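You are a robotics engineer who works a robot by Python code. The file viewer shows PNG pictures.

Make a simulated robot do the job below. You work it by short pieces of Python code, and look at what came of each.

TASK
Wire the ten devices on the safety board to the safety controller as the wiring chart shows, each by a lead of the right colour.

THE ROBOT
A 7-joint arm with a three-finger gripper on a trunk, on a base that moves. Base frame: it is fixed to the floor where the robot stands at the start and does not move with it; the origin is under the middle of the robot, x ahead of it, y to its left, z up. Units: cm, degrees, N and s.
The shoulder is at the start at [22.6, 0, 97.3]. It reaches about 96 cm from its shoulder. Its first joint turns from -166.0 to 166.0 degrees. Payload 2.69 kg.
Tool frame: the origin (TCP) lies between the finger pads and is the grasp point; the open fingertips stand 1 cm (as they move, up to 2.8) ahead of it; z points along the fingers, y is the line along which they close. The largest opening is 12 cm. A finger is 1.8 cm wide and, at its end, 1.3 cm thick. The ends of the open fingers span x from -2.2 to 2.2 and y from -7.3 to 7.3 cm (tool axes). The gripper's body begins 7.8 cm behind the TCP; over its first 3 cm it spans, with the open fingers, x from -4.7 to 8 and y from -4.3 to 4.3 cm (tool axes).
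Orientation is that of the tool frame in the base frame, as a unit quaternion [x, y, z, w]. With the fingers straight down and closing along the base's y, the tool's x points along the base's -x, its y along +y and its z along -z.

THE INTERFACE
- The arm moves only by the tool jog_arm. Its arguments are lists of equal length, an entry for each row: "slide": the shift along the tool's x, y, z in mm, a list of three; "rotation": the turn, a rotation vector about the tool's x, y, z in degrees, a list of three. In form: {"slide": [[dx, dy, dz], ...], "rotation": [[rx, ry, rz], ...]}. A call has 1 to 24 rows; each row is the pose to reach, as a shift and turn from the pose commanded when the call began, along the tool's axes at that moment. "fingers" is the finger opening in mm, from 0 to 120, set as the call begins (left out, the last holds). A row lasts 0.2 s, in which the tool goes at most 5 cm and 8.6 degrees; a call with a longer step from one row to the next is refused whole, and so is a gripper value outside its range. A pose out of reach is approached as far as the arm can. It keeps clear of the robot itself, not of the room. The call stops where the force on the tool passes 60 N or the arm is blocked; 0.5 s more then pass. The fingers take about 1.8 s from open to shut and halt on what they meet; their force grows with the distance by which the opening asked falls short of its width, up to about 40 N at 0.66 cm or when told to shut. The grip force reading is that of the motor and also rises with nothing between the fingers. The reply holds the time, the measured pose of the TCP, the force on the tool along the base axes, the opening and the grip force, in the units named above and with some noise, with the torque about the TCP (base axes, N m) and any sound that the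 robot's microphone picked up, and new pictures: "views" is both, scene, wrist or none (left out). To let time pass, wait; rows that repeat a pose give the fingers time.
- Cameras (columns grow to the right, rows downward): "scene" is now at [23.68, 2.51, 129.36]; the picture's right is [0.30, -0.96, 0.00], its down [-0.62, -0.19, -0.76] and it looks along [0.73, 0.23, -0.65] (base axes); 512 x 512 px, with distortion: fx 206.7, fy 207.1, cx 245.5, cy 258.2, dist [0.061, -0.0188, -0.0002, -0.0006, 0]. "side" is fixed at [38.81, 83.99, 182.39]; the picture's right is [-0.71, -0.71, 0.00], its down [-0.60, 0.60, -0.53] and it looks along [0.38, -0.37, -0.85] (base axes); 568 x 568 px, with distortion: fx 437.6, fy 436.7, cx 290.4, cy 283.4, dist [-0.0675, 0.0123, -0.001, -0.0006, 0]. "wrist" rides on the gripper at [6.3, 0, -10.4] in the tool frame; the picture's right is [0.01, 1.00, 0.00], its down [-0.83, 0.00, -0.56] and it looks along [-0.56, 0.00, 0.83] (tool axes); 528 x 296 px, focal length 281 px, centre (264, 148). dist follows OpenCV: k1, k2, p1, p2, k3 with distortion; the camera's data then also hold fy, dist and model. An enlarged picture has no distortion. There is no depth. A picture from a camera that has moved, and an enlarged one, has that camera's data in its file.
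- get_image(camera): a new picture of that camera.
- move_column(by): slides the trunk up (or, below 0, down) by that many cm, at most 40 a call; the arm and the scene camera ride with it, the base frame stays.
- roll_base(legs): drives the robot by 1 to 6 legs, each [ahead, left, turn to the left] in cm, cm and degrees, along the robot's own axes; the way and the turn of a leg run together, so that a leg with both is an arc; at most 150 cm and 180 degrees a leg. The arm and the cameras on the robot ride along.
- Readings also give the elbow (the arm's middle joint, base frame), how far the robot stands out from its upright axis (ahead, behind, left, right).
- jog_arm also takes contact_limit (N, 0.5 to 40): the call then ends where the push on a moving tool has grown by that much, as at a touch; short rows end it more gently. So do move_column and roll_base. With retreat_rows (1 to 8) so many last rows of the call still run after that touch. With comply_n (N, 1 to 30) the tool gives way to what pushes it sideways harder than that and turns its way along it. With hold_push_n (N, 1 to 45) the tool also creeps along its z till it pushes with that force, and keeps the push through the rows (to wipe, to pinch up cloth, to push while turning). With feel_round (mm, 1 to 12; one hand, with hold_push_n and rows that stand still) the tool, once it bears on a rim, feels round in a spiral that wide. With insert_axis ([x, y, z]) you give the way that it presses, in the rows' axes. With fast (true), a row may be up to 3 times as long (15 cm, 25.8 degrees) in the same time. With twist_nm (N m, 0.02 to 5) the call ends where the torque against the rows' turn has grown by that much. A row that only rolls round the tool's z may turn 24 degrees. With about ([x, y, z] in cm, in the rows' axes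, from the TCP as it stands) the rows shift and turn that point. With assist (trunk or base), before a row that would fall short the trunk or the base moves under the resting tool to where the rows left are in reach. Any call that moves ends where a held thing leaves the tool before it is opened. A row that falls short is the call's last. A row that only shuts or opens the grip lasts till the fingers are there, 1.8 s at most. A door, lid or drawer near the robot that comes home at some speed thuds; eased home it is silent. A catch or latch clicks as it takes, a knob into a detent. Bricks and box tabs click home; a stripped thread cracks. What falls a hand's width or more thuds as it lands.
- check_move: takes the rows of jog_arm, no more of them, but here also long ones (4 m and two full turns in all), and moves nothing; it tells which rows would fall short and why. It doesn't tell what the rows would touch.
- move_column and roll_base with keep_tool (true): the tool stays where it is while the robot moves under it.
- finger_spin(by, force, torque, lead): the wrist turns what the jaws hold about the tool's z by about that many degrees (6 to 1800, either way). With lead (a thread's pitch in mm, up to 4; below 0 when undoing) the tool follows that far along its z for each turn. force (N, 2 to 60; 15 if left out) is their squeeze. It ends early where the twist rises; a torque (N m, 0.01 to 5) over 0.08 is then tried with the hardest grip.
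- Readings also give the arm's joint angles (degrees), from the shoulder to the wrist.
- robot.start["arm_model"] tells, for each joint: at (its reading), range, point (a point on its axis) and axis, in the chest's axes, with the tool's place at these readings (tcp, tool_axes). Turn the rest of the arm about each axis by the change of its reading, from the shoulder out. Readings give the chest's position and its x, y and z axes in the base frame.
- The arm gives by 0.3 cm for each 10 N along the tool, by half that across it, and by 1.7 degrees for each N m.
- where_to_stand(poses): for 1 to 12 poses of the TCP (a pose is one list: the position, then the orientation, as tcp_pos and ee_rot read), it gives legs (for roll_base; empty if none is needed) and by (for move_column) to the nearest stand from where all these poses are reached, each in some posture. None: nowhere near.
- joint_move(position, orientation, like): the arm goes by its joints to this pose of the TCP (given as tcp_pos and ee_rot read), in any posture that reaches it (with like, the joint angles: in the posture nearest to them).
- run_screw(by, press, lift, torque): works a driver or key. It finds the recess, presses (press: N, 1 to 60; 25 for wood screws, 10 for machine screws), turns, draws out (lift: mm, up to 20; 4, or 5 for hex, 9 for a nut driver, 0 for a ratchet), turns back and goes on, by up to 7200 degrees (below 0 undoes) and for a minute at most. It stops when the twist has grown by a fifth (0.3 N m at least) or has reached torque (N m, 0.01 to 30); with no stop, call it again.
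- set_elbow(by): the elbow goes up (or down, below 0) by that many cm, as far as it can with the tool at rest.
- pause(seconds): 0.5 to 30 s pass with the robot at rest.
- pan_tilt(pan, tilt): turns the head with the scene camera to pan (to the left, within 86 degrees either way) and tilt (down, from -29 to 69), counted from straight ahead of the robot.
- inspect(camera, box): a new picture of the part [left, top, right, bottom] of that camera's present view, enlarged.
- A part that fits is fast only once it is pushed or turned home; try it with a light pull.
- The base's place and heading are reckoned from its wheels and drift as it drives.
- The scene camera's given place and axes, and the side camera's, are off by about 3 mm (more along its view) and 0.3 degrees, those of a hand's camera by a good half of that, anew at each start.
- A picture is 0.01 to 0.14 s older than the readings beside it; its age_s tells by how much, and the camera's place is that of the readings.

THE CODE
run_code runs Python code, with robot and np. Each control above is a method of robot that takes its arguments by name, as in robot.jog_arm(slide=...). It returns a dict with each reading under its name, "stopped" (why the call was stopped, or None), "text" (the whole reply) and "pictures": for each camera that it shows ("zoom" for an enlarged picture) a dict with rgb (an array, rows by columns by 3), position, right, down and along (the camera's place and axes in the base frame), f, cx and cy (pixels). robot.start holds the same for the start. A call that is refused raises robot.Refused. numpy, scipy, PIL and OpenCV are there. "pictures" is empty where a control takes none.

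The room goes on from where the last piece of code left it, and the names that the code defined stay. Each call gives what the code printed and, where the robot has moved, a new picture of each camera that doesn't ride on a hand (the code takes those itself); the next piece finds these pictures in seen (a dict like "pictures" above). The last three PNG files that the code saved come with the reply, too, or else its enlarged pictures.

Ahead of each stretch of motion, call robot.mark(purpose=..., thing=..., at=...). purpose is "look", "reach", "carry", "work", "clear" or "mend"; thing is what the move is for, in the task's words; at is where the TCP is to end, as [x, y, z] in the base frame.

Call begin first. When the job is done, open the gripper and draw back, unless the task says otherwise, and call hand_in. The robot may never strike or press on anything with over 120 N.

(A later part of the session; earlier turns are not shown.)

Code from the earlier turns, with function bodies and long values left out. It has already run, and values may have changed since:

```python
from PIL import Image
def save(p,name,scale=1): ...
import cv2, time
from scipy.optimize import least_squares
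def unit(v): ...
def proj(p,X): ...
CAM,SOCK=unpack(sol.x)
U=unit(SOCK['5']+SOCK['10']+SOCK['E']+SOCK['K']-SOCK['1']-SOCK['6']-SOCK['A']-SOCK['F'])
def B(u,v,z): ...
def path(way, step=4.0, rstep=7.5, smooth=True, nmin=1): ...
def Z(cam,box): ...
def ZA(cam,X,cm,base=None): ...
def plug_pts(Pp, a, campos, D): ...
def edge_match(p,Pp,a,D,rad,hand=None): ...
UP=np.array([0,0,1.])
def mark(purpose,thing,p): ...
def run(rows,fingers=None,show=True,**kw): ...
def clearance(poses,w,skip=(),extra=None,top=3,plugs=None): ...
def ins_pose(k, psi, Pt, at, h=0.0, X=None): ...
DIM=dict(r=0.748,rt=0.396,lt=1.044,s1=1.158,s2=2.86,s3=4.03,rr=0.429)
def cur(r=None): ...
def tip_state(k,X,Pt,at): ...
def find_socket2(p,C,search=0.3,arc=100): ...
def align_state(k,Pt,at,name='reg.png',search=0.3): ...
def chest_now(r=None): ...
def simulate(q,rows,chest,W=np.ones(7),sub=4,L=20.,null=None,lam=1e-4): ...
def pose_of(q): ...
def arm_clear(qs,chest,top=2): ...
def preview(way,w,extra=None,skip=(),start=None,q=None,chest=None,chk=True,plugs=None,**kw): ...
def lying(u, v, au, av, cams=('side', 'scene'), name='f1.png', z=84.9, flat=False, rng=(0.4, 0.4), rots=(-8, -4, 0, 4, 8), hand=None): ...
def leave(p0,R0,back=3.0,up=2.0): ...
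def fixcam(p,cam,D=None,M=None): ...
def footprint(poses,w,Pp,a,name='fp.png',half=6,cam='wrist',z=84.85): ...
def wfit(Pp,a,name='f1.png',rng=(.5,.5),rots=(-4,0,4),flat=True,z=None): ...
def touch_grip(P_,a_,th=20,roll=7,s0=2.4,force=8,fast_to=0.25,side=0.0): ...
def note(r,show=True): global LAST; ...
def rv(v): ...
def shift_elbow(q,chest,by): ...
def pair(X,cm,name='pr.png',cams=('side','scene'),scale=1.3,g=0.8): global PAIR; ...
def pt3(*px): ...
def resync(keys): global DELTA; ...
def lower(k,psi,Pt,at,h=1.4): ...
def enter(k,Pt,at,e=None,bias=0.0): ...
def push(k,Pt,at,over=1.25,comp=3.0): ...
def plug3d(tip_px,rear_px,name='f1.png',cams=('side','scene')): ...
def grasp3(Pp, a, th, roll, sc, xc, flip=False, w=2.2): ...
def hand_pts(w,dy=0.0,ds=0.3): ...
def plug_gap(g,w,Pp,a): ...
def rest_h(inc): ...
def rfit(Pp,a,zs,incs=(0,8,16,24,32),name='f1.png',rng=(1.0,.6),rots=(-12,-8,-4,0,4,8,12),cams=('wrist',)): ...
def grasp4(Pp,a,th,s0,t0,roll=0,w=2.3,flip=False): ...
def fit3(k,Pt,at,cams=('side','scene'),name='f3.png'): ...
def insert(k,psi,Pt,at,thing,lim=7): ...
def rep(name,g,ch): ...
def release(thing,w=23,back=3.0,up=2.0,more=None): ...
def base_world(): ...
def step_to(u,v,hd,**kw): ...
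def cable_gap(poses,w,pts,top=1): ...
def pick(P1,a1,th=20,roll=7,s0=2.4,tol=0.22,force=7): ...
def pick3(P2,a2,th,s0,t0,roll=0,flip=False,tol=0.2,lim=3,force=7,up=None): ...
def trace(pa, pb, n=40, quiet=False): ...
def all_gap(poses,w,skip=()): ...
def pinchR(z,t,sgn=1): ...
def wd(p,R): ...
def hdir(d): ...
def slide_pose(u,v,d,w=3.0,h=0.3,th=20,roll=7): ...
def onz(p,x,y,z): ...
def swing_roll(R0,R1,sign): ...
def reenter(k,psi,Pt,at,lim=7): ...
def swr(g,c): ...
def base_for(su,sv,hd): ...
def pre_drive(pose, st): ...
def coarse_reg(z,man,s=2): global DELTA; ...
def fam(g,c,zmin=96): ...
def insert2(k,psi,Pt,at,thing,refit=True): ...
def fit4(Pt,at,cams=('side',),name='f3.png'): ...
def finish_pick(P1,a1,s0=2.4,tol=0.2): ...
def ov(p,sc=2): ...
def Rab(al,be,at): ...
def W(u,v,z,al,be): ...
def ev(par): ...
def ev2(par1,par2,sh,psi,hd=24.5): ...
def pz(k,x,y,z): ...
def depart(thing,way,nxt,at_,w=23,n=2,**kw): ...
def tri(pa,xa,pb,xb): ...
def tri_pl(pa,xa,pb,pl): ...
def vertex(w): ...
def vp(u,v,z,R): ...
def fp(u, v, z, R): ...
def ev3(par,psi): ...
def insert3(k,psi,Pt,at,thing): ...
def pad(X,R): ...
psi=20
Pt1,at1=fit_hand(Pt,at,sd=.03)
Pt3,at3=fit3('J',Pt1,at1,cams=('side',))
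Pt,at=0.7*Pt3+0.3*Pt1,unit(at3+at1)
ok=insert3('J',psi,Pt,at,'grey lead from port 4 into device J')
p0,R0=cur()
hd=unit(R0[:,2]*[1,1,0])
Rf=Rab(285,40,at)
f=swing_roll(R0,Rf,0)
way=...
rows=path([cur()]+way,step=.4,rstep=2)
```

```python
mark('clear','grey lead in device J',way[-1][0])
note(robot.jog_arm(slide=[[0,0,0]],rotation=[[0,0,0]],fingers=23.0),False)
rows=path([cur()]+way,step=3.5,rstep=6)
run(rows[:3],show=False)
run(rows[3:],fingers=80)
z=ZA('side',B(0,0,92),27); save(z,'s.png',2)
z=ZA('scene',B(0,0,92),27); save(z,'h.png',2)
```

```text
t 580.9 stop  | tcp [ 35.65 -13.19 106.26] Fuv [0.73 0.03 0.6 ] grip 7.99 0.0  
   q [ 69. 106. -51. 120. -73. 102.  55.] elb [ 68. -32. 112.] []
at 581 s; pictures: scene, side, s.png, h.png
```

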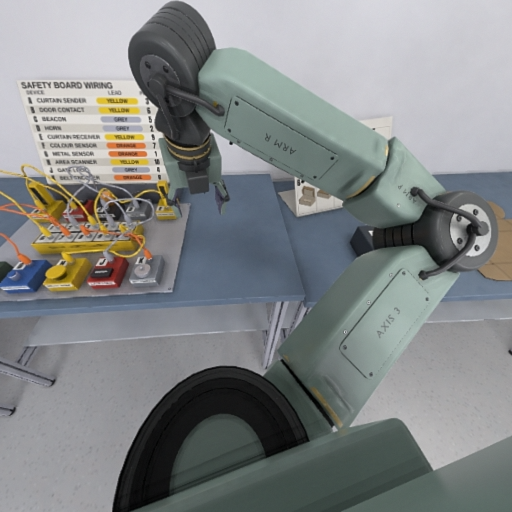

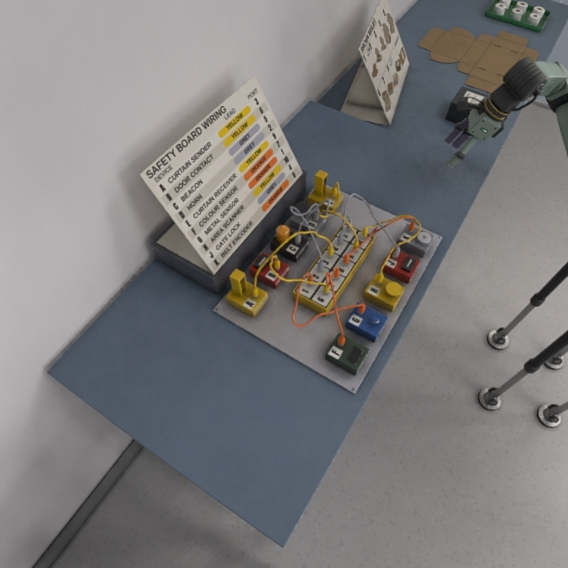

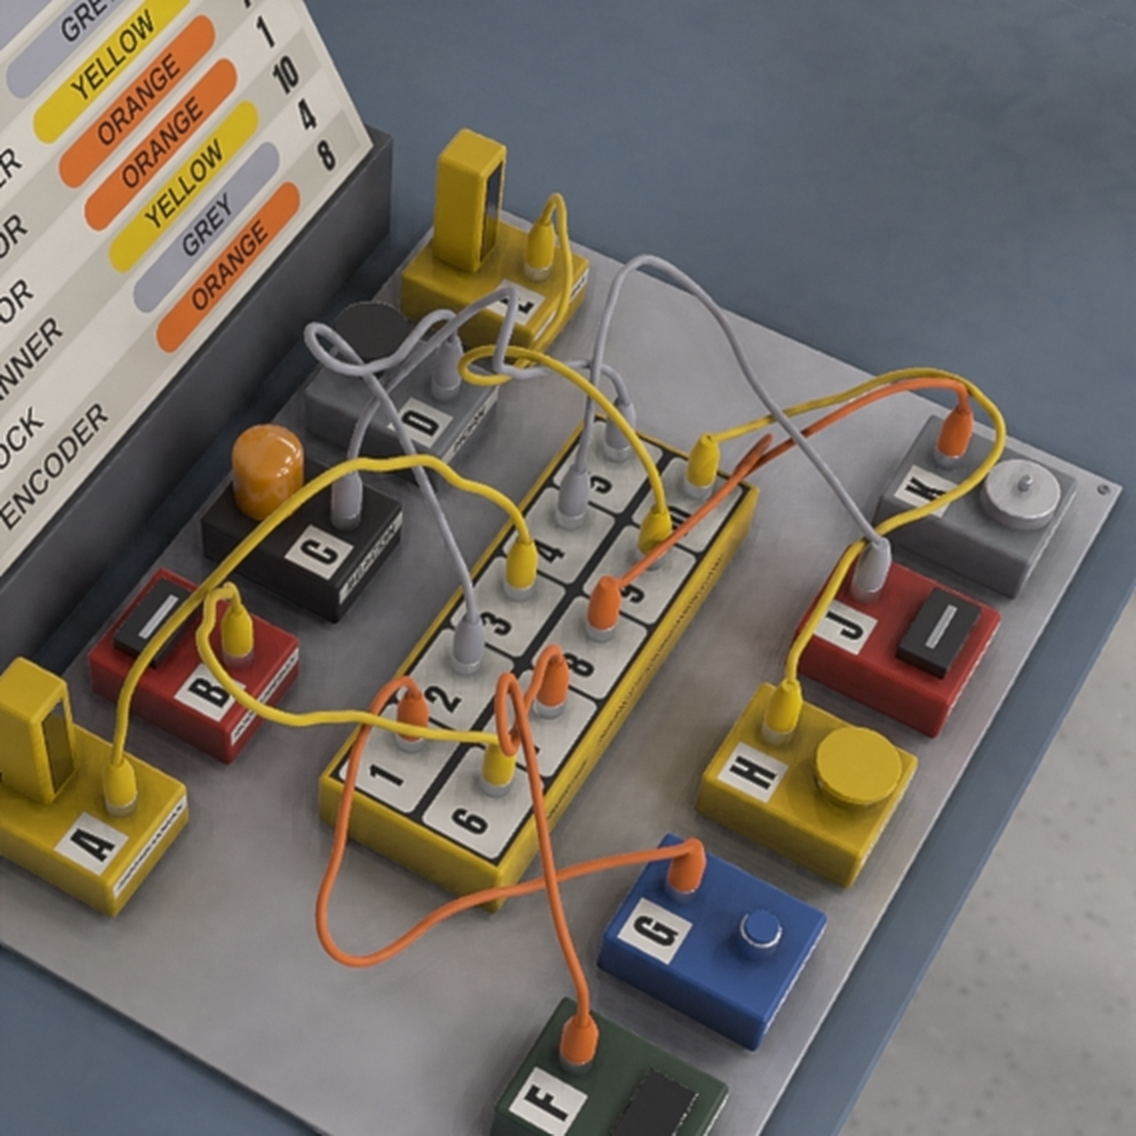

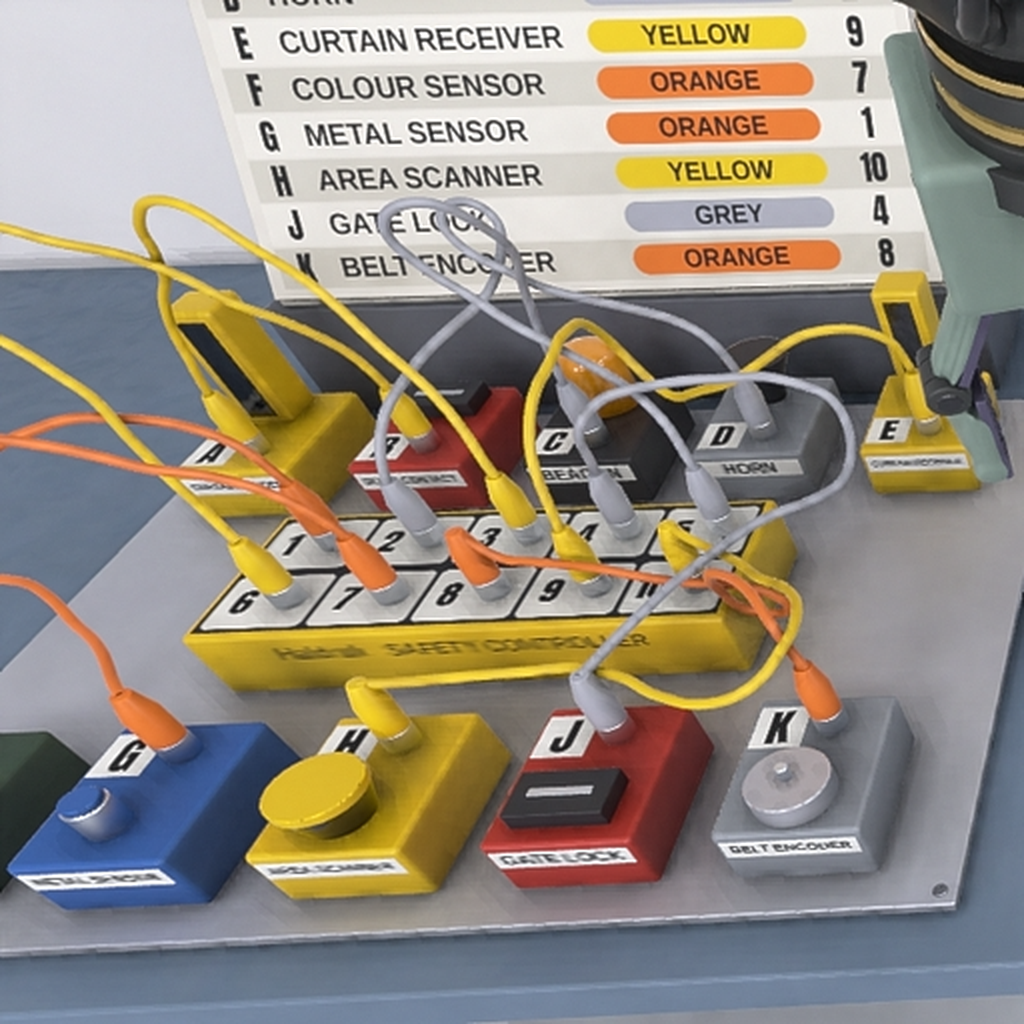

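```python
keys=list('ABCDEFGHJK')+[str(i) for i in range(1,11)]
tiles=[]; out={}
for k in keys:
    z=ZA('side',SOCK[k]+UP*2,3.5); P_=SOCK[k].copy(); a_=-UP*1.0; h=0.0
    for rad in (.35,.2,.1,.06):
        m=edge_match(z,P_+UP*h,a_,DIM,rad,None)
        def rs(x):
            X,_=plug_pts(P_+UP*x[0],a_,z['position'],DIM); return (((proj(z,X)-m['uv'])*m['nn']).sum(1)/m['sc']/0.02*m['w'])[m['ok']]
        h=least_squares(rs,[h],loss='cauchy').x[0]
    out[k]=round(float(h),2)
    X,_=plug_pts(P_,a_,z['position'],DIM); uv=proj(z,X); c0=proj(z,SOCK[k]+UP*1.8); s=np.linalg.norm(proj(z,SOCK[k]+U)-proj(z,SOCK[k]-U))
    r=int(max(40,abs(uv-c0).max()*1.25)); x0,y0=int(c0[0]-r),int(c0[1]-r); sc=260/(2*r)
    im=cv2.resize(np.ascontiguousarray(z['rgb'][y0:y0+2*r,x0:x0+2*r]),(260,260),interpolation=cv2.INTER_CUBIC); im=(255*(im/255.)**0.8).astype(np.uint8)
    for t_ in uv[::2]: cv2.circle(im,tuple(np.round((t_-[x0,y0]+.5)*sc-.5).astype(int)),1,(0,255,0),-1)
    cv2.putText(im,k,(5,25),0,0.8,(255,0,0),2); tiles.append(im)
print(out)
Image.fromarray(np.vstack([np.hstack(tiles[i*5:i*5+5]) for i in range(4)])).save('all.png')
save(Z('side',[130,65,320,280]),'chart.png',2)
```

```text
{'A': -0.04, 'B': -0.13, 'C': -0.07, 'D': 0.0, 'E': -0.03, 'F': -0.06, 'G': 0.05, 'H': 0.17, 'J': -0.18, 'K': -0.1, '1': -0.03, '2': -0.08, '3': 0.03, '4': 0.17, '5': -0.09, '6': -0.0, '7': -0.05, '8': 0.12, '9': -0.03, '10': 0.01}
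at 581 s; pictures: all.png, chart.png
```

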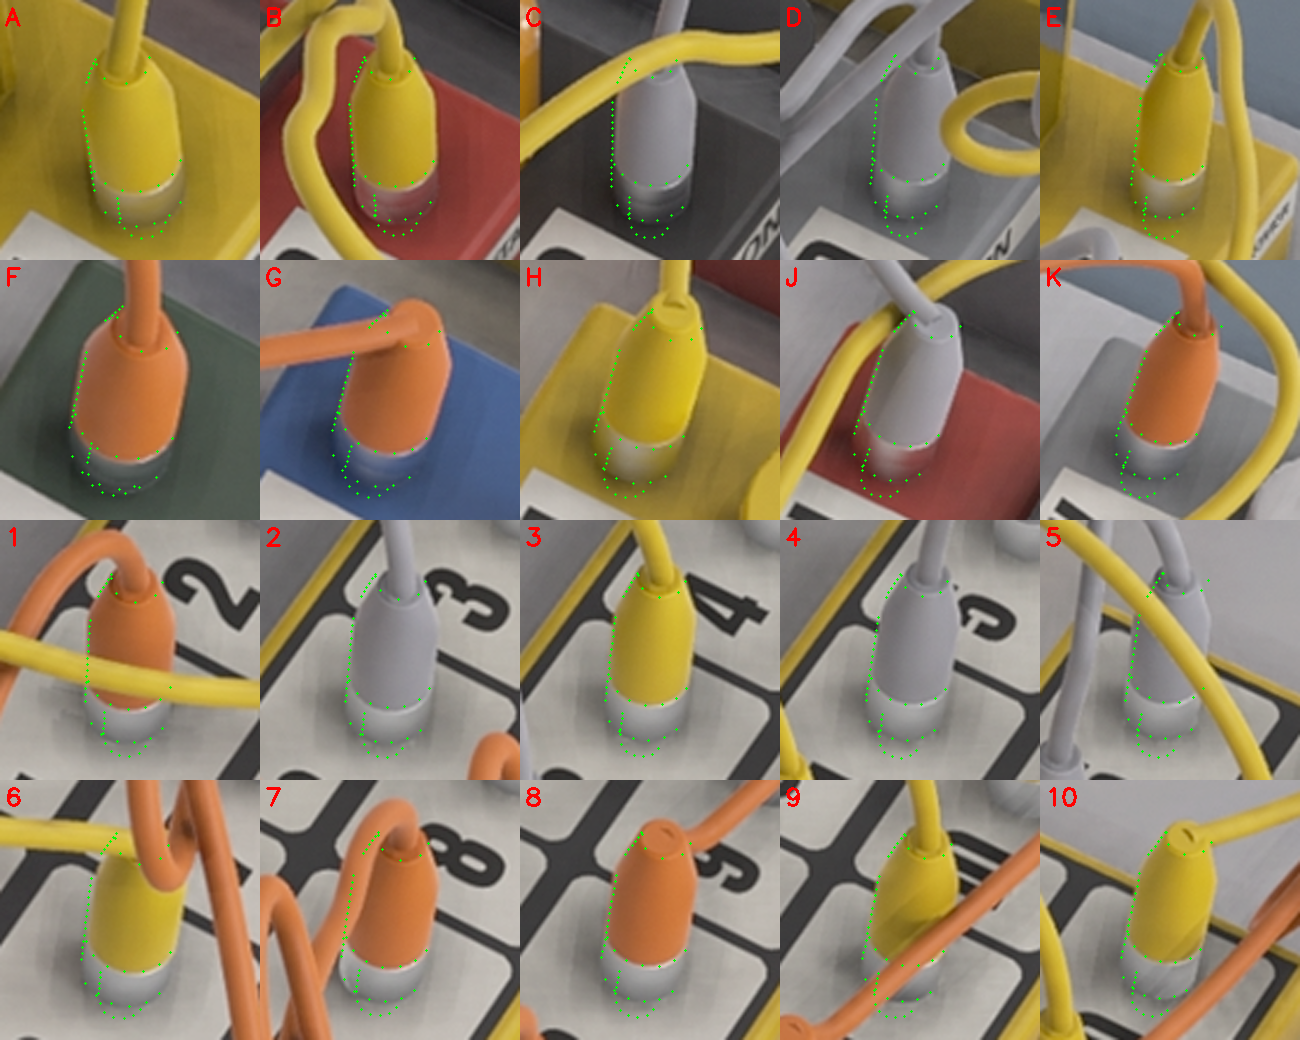

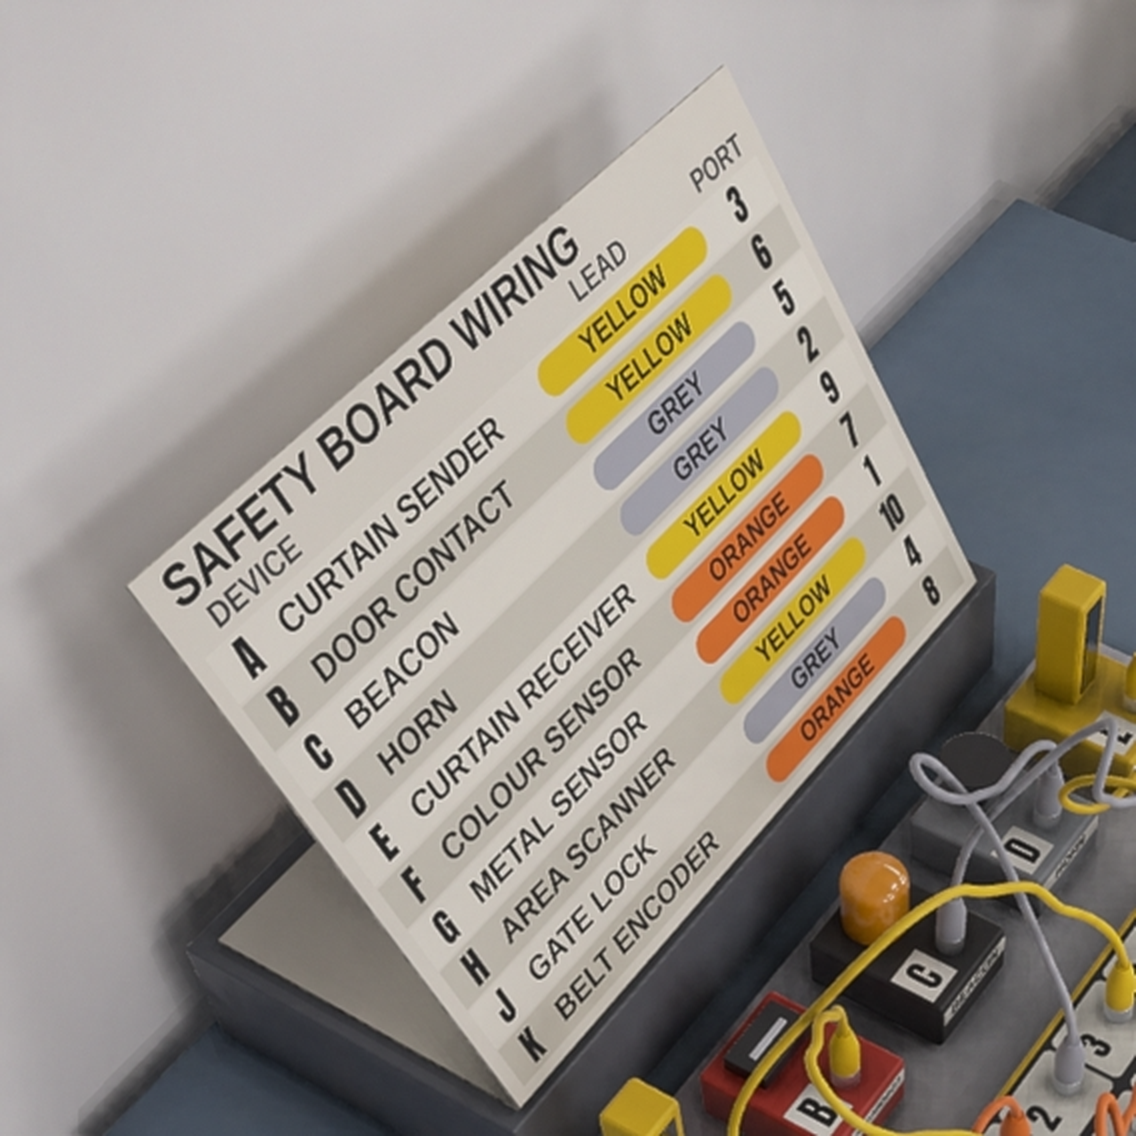

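Request:
hand_in()

```text
Handed in.
```

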